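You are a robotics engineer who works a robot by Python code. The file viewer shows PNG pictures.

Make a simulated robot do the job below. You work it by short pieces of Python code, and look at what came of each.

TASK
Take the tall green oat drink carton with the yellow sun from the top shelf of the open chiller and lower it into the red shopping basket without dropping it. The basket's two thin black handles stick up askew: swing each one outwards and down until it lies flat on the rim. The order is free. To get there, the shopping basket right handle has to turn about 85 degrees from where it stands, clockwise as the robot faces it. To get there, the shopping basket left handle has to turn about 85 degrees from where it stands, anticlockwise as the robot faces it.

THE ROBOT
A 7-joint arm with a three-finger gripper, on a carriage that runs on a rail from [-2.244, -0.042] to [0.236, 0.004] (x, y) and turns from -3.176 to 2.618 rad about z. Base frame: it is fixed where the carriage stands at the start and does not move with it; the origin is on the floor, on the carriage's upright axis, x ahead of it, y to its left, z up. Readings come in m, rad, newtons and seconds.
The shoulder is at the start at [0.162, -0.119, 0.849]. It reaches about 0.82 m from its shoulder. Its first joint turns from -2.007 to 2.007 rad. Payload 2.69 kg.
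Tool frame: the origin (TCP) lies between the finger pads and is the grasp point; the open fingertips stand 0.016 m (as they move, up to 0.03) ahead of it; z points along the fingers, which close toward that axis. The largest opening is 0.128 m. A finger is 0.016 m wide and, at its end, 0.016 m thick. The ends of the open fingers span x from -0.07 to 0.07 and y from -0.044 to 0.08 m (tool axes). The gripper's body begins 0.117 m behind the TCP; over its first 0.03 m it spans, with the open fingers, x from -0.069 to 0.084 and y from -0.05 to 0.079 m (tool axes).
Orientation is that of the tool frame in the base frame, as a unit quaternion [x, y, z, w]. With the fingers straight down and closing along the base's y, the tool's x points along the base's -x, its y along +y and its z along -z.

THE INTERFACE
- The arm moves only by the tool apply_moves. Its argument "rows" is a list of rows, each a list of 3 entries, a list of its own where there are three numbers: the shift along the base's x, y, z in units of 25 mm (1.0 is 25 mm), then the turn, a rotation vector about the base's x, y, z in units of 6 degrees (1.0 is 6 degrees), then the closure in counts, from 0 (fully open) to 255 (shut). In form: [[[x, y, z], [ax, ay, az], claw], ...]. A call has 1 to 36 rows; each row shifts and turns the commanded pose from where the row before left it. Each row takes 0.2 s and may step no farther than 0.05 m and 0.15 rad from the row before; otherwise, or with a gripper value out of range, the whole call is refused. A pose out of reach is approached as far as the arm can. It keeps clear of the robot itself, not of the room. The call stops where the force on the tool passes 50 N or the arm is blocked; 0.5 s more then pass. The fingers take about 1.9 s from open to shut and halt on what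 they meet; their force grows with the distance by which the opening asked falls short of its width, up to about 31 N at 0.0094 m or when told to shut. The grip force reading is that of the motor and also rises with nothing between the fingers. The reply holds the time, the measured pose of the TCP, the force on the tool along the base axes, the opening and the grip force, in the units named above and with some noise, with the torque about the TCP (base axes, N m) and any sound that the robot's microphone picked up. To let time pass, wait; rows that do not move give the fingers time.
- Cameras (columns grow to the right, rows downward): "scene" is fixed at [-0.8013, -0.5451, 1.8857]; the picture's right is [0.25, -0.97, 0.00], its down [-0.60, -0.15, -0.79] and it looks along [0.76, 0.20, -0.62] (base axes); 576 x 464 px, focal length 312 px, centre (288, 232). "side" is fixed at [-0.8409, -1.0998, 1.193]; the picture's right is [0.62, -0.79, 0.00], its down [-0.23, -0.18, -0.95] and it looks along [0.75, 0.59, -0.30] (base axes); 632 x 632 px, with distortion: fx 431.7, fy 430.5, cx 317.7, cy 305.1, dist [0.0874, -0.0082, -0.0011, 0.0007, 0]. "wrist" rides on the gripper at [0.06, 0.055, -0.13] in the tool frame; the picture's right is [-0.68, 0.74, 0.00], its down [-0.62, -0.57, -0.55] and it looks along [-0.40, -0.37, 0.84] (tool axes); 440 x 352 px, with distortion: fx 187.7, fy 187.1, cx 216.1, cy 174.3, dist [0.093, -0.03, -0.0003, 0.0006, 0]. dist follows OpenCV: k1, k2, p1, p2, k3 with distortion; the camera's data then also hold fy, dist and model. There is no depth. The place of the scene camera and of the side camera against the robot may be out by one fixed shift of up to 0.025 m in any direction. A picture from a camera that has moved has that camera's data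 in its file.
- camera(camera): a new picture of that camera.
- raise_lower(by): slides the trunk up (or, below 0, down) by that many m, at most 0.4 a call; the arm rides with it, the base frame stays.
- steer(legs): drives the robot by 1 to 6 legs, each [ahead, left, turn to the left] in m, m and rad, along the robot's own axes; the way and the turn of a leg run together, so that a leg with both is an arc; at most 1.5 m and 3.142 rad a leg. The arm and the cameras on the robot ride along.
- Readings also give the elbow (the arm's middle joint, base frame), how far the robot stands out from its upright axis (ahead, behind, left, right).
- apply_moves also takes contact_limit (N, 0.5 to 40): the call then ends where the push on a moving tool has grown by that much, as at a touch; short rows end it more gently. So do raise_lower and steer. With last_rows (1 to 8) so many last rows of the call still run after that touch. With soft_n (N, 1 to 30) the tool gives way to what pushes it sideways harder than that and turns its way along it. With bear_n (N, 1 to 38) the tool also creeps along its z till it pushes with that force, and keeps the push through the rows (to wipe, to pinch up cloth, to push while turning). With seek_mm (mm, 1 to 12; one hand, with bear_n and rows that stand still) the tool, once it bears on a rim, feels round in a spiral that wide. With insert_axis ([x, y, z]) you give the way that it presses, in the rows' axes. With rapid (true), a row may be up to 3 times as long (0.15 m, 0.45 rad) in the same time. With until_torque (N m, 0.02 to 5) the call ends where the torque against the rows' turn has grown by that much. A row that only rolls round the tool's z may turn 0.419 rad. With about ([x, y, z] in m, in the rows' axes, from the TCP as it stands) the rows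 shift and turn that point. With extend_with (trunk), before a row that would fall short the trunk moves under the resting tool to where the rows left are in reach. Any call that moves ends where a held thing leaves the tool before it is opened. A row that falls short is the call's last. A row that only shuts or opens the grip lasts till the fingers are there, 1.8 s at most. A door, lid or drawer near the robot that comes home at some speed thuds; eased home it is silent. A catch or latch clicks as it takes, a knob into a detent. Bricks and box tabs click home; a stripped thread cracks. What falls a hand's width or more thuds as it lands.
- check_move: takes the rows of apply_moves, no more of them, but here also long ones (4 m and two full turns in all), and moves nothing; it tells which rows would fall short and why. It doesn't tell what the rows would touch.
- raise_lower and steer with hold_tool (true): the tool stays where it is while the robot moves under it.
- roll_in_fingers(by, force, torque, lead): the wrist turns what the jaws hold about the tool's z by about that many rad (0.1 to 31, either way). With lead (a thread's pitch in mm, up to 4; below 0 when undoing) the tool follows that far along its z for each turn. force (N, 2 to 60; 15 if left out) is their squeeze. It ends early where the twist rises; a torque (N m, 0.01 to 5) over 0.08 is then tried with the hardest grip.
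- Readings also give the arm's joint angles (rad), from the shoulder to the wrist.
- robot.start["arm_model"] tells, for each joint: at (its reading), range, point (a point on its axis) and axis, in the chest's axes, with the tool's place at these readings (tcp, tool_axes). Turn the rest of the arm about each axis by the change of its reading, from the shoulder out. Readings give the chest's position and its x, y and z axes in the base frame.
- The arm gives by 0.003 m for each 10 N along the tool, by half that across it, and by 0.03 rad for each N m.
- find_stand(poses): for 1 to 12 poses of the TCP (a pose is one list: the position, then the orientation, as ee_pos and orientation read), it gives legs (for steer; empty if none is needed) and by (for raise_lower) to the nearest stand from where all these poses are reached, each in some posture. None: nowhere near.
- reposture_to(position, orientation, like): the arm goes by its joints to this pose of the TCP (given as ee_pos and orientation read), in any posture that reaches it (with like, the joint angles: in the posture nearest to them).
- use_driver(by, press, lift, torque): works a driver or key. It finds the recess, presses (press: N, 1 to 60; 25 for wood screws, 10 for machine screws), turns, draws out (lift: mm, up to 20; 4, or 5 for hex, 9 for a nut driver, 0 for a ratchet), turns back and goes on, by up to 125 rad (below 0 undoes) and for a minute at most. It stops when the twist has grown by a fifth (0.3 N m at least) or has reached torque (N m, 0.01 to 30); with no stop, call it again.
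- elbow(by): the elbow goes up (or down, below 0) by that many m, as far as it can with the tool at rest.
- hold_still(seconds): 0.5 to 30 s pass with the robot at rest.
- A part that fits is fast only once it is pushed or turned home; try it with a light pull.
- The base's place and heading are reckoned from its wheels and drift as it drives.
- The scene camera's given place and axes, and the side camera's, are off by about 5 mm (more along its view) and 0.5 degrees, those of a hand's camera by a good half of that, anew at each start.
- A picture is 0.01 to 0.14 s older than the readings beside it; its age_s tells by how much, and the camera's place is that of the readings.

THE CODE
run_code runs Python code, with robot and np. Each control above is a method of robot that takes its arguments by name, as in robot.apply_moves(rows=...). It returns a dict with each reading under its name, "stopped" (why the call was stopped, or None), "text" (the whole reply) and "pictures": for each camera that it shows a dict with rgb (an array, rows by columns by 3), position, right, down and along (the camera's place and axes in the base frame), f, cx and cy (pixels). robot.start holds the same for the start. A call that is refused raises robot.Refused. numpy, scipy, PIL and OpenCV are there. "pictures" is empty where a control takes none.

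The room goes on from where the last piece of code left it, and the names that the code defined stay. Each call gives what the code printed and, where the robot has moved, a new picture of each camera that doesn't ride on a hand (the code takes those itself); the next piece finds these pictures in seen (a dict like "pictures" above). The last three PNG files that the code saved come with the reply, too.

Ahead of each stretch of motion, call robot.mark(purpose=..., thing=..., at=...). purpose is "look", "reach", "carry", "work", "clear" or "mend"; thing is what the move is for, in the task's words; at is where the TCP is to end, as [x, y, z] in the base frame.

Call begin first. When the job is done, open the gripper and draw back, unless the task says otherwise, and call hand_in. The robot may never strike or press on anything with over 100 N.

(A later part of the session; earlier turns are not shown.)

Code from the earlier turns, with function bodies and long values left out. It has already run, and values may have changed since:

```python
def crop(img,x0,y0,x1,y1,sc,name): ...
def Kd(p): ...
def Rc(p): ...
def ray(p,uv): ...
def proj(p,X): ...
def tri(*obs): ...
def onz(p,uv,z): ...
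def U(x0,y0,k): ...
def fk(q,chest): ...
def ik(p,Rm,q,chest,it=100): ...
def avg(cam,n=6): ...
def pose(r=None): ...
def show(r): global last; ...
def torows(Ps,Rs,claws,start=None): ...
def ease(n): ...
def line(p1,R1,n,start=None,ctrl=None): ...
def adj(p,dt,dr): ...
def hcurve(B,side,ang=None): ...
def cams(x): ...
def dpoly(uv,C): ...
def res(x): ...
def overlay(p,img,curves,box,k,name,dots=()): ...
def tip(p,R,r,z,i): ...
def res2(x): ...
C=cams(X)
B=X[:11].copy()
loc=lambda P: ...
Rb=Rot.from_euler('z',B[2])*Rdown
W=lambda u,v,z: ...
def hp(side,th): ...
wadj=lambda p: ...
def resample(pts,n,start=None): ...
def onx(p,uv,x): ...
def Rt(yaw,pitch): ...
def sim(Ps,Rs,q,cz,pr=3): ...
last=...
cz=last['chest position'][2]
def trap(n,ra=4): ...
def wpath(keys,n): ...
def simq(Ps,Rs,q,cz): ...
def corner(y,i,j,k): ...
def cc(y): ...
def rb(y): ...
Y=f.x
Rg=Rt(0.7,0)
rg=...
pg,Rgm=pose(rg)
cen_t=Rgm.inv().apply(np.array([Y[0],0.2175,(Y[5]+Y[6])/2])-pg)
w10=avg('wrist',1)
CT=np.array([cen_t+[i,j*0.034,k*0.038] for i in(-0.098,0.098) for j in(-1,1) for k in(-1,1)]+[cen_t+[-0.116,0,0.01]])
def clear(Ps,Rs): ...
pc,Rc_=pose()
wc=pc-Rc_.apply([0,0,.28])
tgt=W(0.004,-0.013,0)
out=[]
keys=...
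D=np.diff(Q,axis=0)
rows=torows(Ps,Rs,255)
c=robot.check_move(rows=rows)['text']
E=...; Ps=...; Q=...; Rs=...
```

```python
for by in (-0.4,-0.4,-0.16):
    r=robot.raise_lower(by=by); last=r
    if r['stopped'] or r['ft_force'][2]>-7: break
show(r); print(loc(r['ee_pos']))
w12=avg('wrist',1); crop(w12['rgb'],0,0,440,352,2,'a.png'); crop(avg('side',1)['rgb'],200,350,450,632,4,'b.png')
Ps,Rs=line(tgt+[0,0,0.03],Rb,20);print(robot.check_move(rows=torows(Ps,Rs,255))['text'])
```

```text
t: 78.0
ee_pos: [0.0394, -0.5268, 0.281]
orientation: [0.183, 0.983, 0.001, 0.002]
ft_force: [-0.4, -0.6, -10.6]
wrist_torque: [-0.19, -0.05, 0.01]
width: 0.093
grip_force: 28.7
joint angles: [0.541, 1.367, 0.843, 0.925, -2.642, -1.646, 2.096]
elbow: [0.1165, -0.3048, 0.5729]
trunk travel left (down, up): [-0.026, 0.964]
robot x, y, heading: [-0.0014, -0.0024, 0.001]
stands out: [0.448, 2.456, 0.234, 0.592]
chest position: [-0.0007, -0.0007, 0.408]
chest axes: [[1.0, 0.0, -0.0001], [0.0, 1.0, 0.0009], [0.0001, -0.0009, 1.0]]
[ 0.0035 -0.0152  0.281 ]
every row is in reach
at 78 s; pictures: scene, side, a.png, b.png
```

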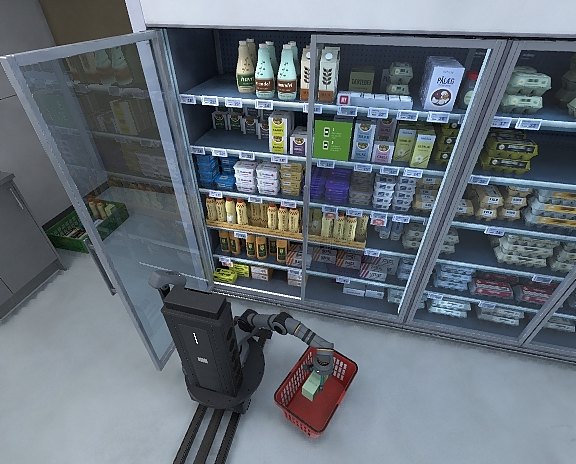

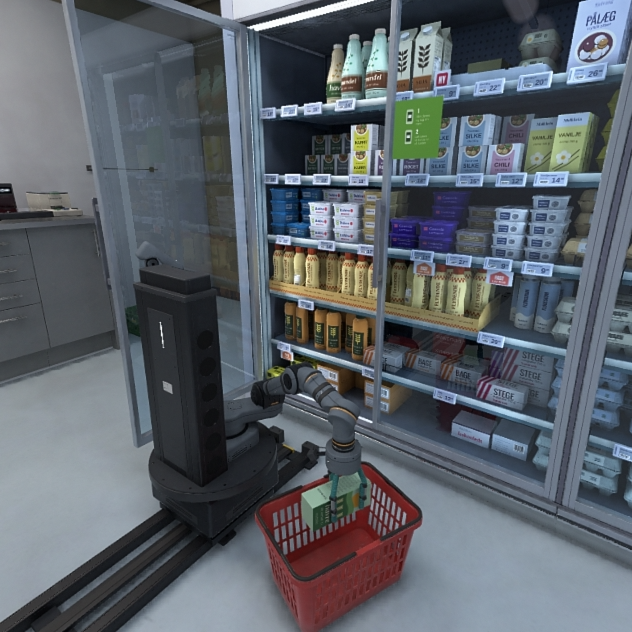

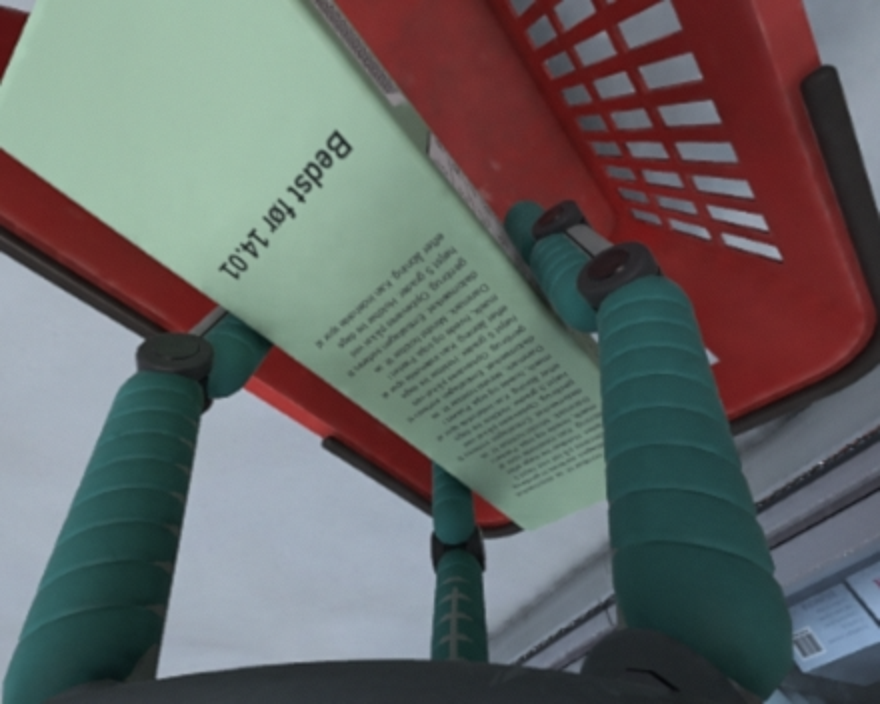

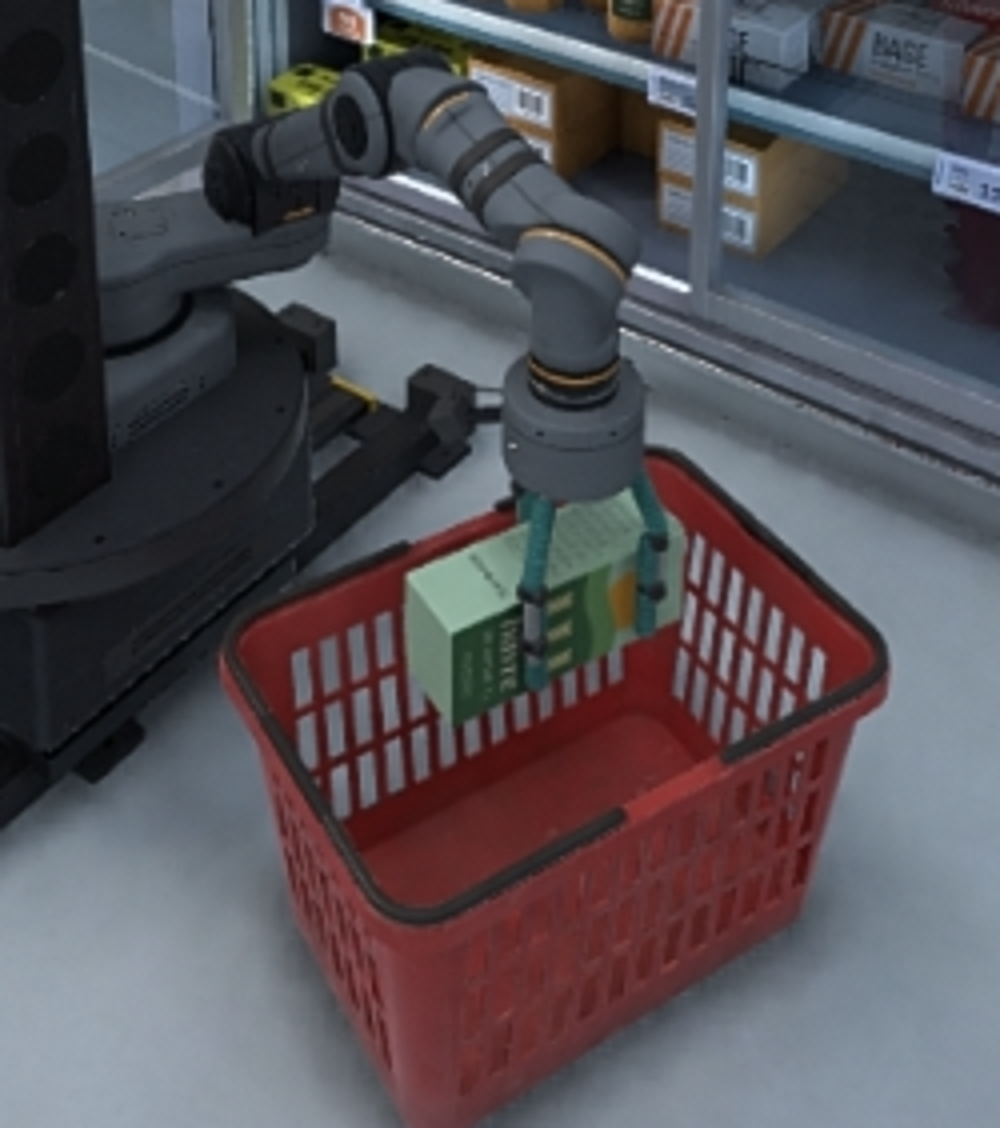

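```python
Ps,Rs=line(tgt+[0,0,0.078],Rb,13)
r=show(robot.apply_moves(rows=torows(Ps,Rs,255)))
if not r['stopped'] and r['ft_force'][2]<-8:
    Ps=[tgt+[0,0,z] for z in list(np.arange(0.073,0.052,-0.005))+list(np.arange(0.050,0.029,-0.002))]
    r=show(robot.apply_moves(rows=torows(Ps,[Rb]*len(Ps),255),contact_limit=8))
w13=avg('wrist',1); crop(w13['rgb'],0,0,440,352,2,'a.png'); crop(avg('side',1)['rgb'],200,350,450,632,4,'b.png')
```

```text
t: 81.5
ee_pos: [0.0427, -0.5241, 0.0755]
orientation: [0.184, 0.983, 0.002, -0.001]
ft_force: [-0.4, -1.1, -11.2]
wrist_torque: [-0.17, -0.01, -0.04]
width: 0.093
grip_force: 28.7
joint angles: [0.372, 1.532, 1.269, 0.913, -2.84, -1.126, 1.915]
elbow: [0.1102, -0.3236, 0.462]
joints allow a turn about the tool's z of: [1.047, -5.061]
trunk travel left (down, up): [-0.026, 0.964]
robot x, y, heading: [-0.0014, -0.0024, 0.001]
stands out: [0.448, 2.456, 0.234, 0.59]
chest position: [0.0002, -0.0004, 0.4096]
chest axes: [[1.0, 0.0, -0.0001], [0.0, 1.0, 0.0008], [0.0001, -0.0008, 1.0]]
t: 84.6
ee_pos: [0.0392, -0.5248, 0.0438]
orientation: [0.184, 0.983, -0.001, 0.001]
ft_force: [1.0, -0.1, -7.2]
wrist_torque: [-0.08, 0.23, -0.1]
width: 0.093
grip_force: 29.1
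joint angles: [0.386, 1.527, 1.34, 0.881, -2.848, -1.073, 1.885]
elbow: [0.1077, -0.3282, 0.4355]
joints allow a turn about the tool's z of: [1.047, -5.061]
trunk travel left (down, up): [-0.024, 0.966]
robot x, y, heading: [-0.0014, -0.0024, 0.001]
stands out: [0.448, 2.456, 0.234, 0.59]
chest position: [-0.0016, 0.0004, 0.4065]
chest axes: [[1.0, 0.0, 0.0], [0.0, 1.0, 0.0007], [0.0, -0.0007, 1.0]]
stopped in row 13: the force on the tool changed by as much as was asked; the commanded pose now lies on the row's line, as far along as the tool got
STOPPED stopped in row 13: the force on the tool changed by as much as was asked; the commanded pose now lies on the row's line, as far along as the tool got
at 85 s; pictures: scene, side, a.png, b.png
```

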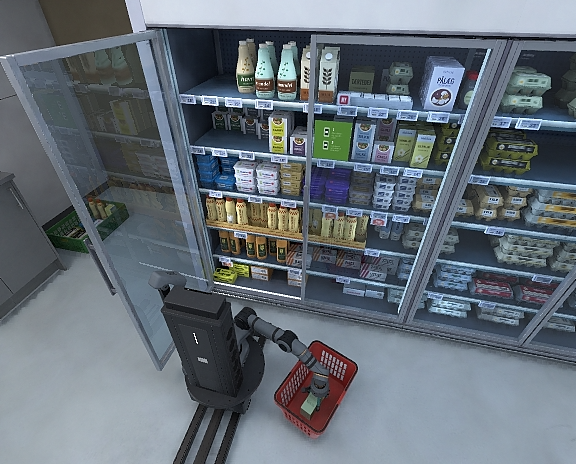

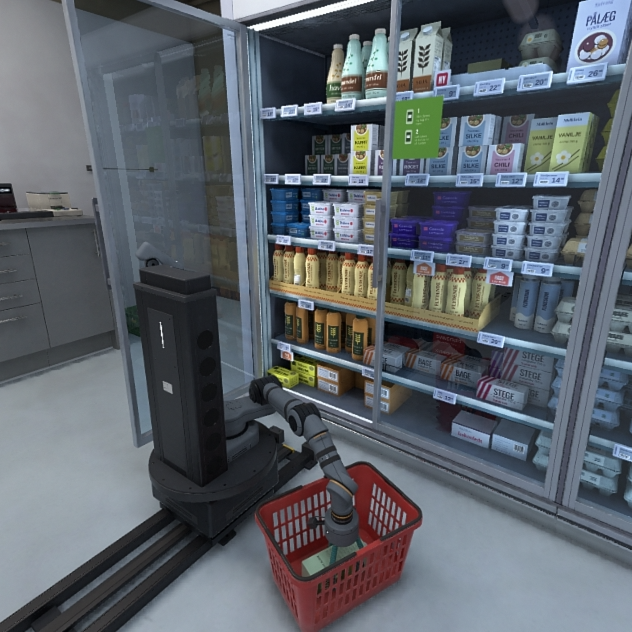

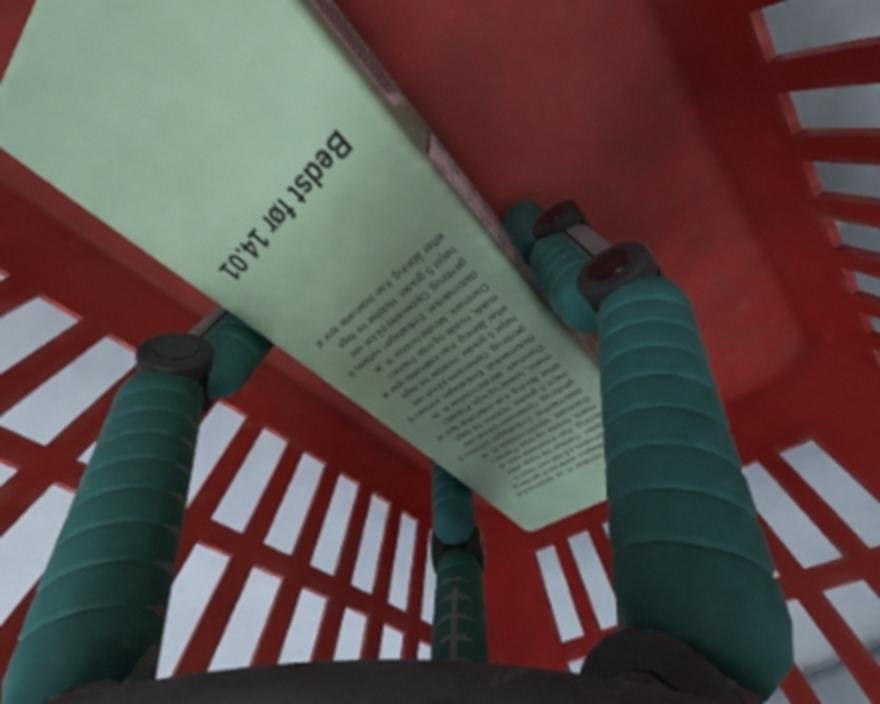

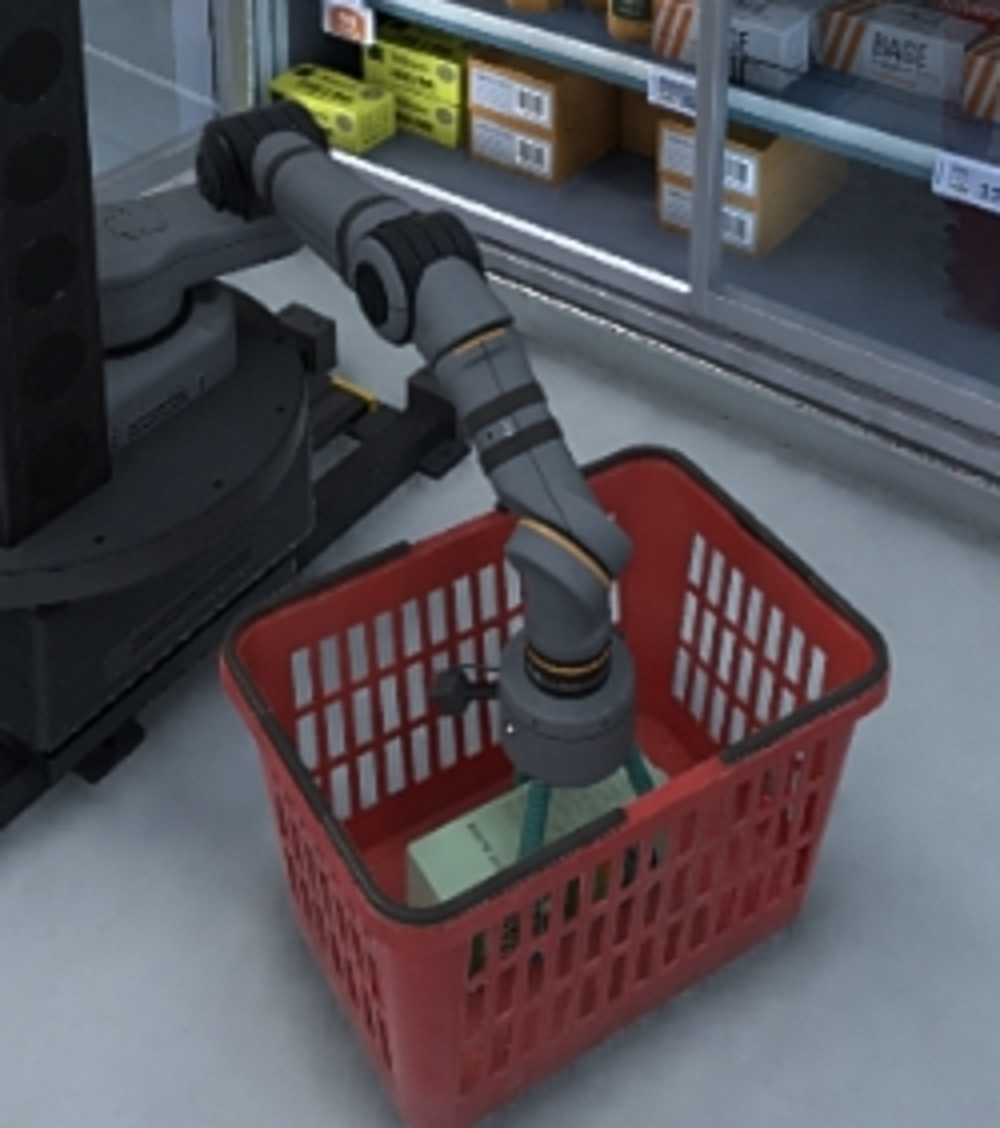

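```python
Z=[0,0,0]
r=show(robot.apply_moves(rows=[[[0,0,-0.04],Z,255],[[0,0,-0.04],Z,255]]))
if r['ft_force'][2]>-6:
    pe=pose()[0]+[0,0,0.38]
    robot.mark(purpose='clear',thing='tall green oat drink carton',at=pe.tolist())
    r=show(robot.apply_moves(rows=[[Z,Z,0]]))
    crop(avg('wrist',1)['rgb'],0,0,440,352,2,'a.png')
    if r['width']>0.12:
        Ps,Rs=line(pe,Rb,16); rows=torows(Ps,Rs,0); c=robot.check_move(rows=rows)['text'];print(c)
        if c.startswith('every'):
            r=show(robot.apply_moves(rows=rows))
            w14=avg('wrist',1); crop(w14['rgb'],0,0,440,352,3,'b.png')
            overlay(C['sd'],avg('side',2)['rgb'],[hcurve(B,1,np.pi/2),hcurve(B,-1,np.pi/2)],(230,380,450,632),4,'c.png')
```

```text
t: 85.1
ee_pos: [0.039, -0.5243, 0.0438]
orientation: [0.185, 0.983, -0.002, 0.0]
ft_force: [0.2, 0.1, -5.9]
wrist_torque: [-0.38, -0.37, 0.0]
width: 0.093
grip_force: 28.6
joint angles: [0.379, 1.534, 1.34, 0.883, -2.852, -1.068, 1.883]
elbow: [0.1069, -0.3303, 0.4368]
joints allow a turn about the tool's z of: [1.047, -5.061]
trunk travel left (down, up): [-0.024, 0.966]
robot x, y, heading: [-0.0014, -0.0024, 0.001]
stands out: [0.448, 2.456, 0.234, 0.589]
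chest position: [-0.0016, 0.0005, 0.4066]
chest axes: [[1.0, 0.0, 0.0], [0.0, 1.0, 0.0005], [0.0, -0.0005, 1.0]]
t: 87.0
ee_pos: [0.0389, -0.5244, 0.0438]
orientation: [0.184, 0.983, -0.001, 0.0]
ft_force: [-0.1, -0.3, 0.0]
mean force: [0.09, 0.37, -1.56]
wrist_torque: [0.0, -0.01, 0.02]
width: 0.1281
grip_force: 0.0
joint angles: [0.386, 1.529, 1.342, 0.883, -2.85, -1.072, 1.885]
elbow: [0.1092, -0.3324, 0.4392]
joints allow a turn about the tool's z of: [1.047, -5.061]
trunk travel left (down, up): [-0.023, 0.967]
robot x, y, heading: [-0.0014, -0.0024, 0.001]
stands out: [0.448, 2.456, 0.234, 0.598]
chest position: [-0.0016, 0.0006, 0.4066]
chest axes: [[1.0, 0.0, 0.0], [0.0, 1.0, 0.0], [0.0, 0.0, 1.0]]
every row is in reach
t: 90.7
ee_pos: [0.0402, -0.5254, 0.4228]
orientation: [0.183, 0.983, -0.001, 0.001]
ft_force: [0.0, -0.3, -0.4]
wrist_torque: [-0.02, 0.01, 0.0]
width: 0.1281
grip_force: 0.1
joint angles: [0.951, 0.892, 0.586, 0.812, -2.384, -2.168, 2.424]
elbow: [0.1017, -0.3121, 0.6275]
joints allow a turn about the tool's z of: [0.524, -5.934]
trunk travel left (down, up): [-0.023, 0.967]
robot x, y, heading: [-0.0014, -0.0024, 0.001]
stands out: [0.448, 2.456, 0.234, 0.598]
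chest position: [-0.0007, 0.0002, 0.4084]
chest axes: [[1.0, 0.0, 0.0], [0.0, 1.0, 0.0], [0.0, 0.0, 1.0]]
at 91 s; pictures: scene, side, a.png, b.png, c.png
```

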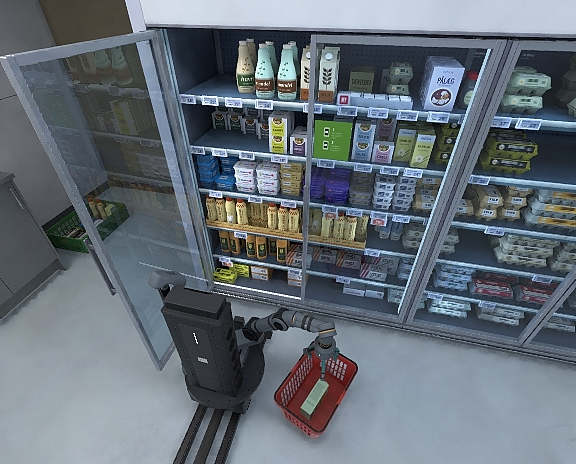

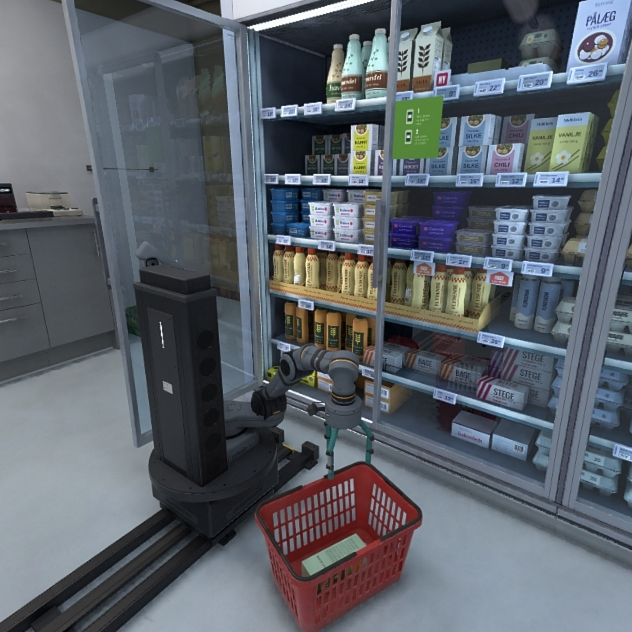

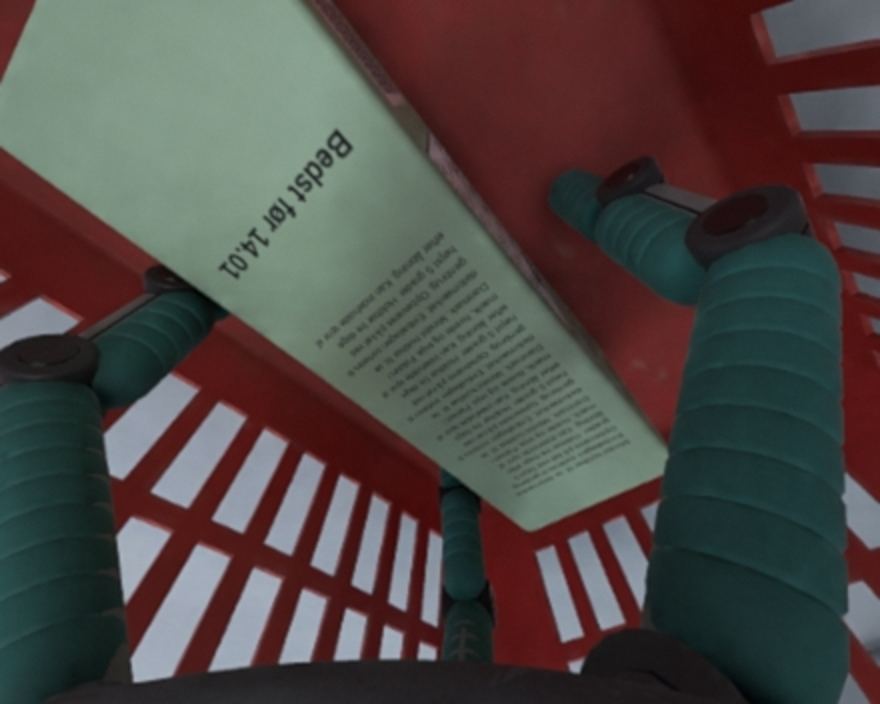

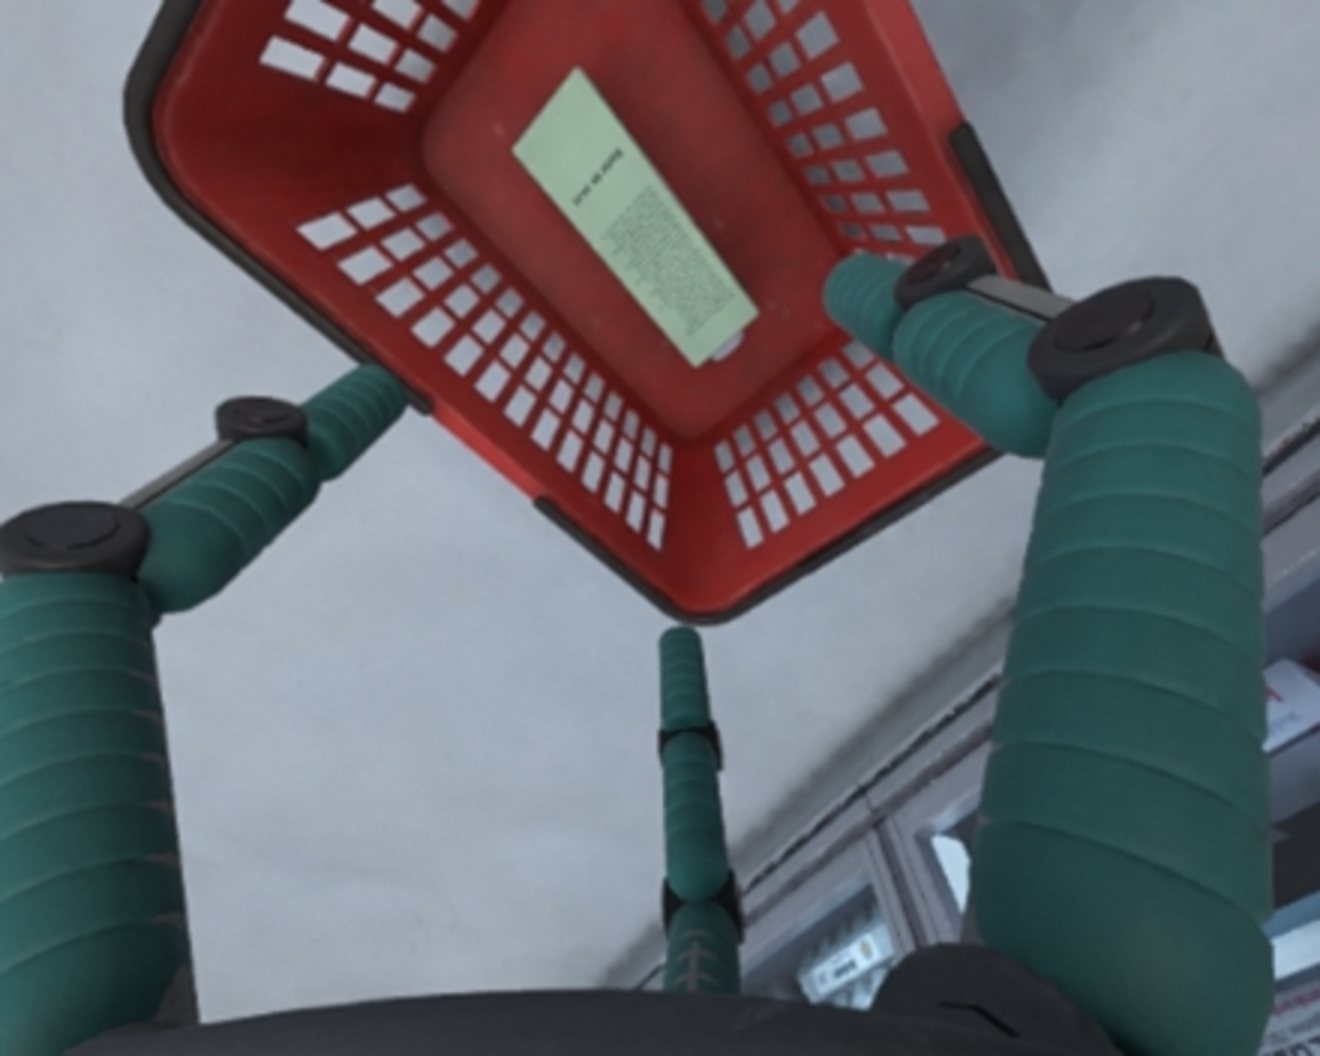

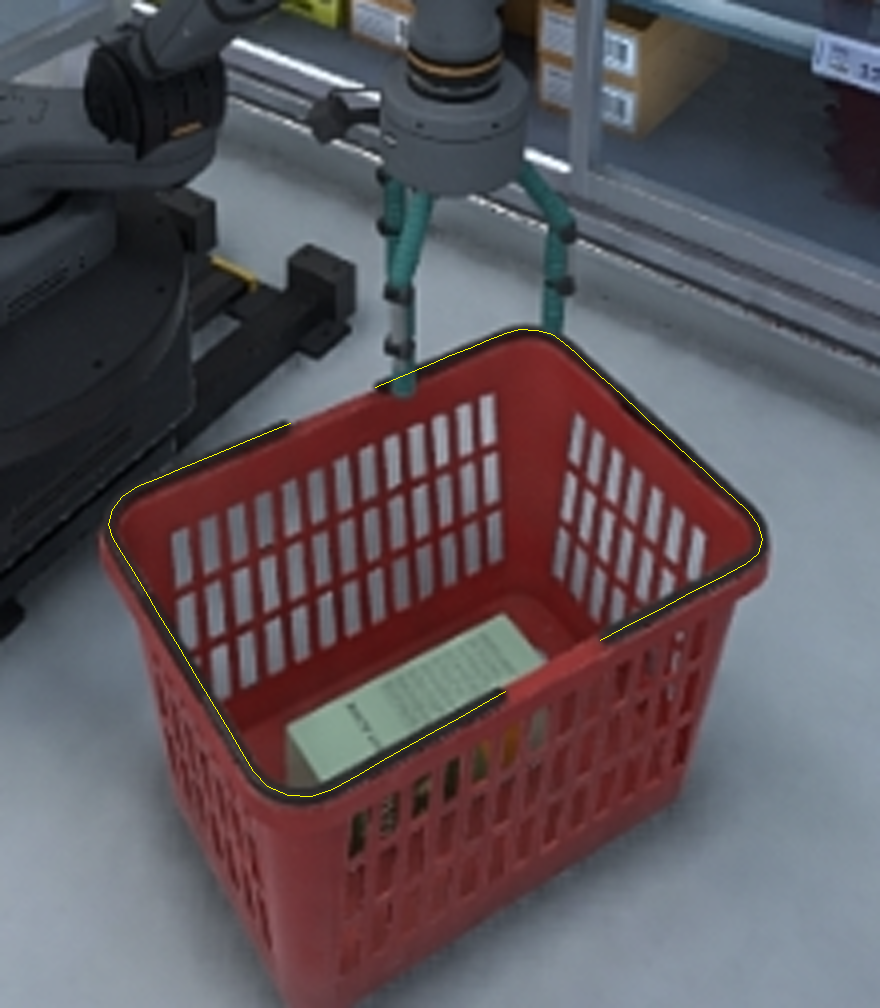

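Request:
hand_in()

```text
Handed in.
```

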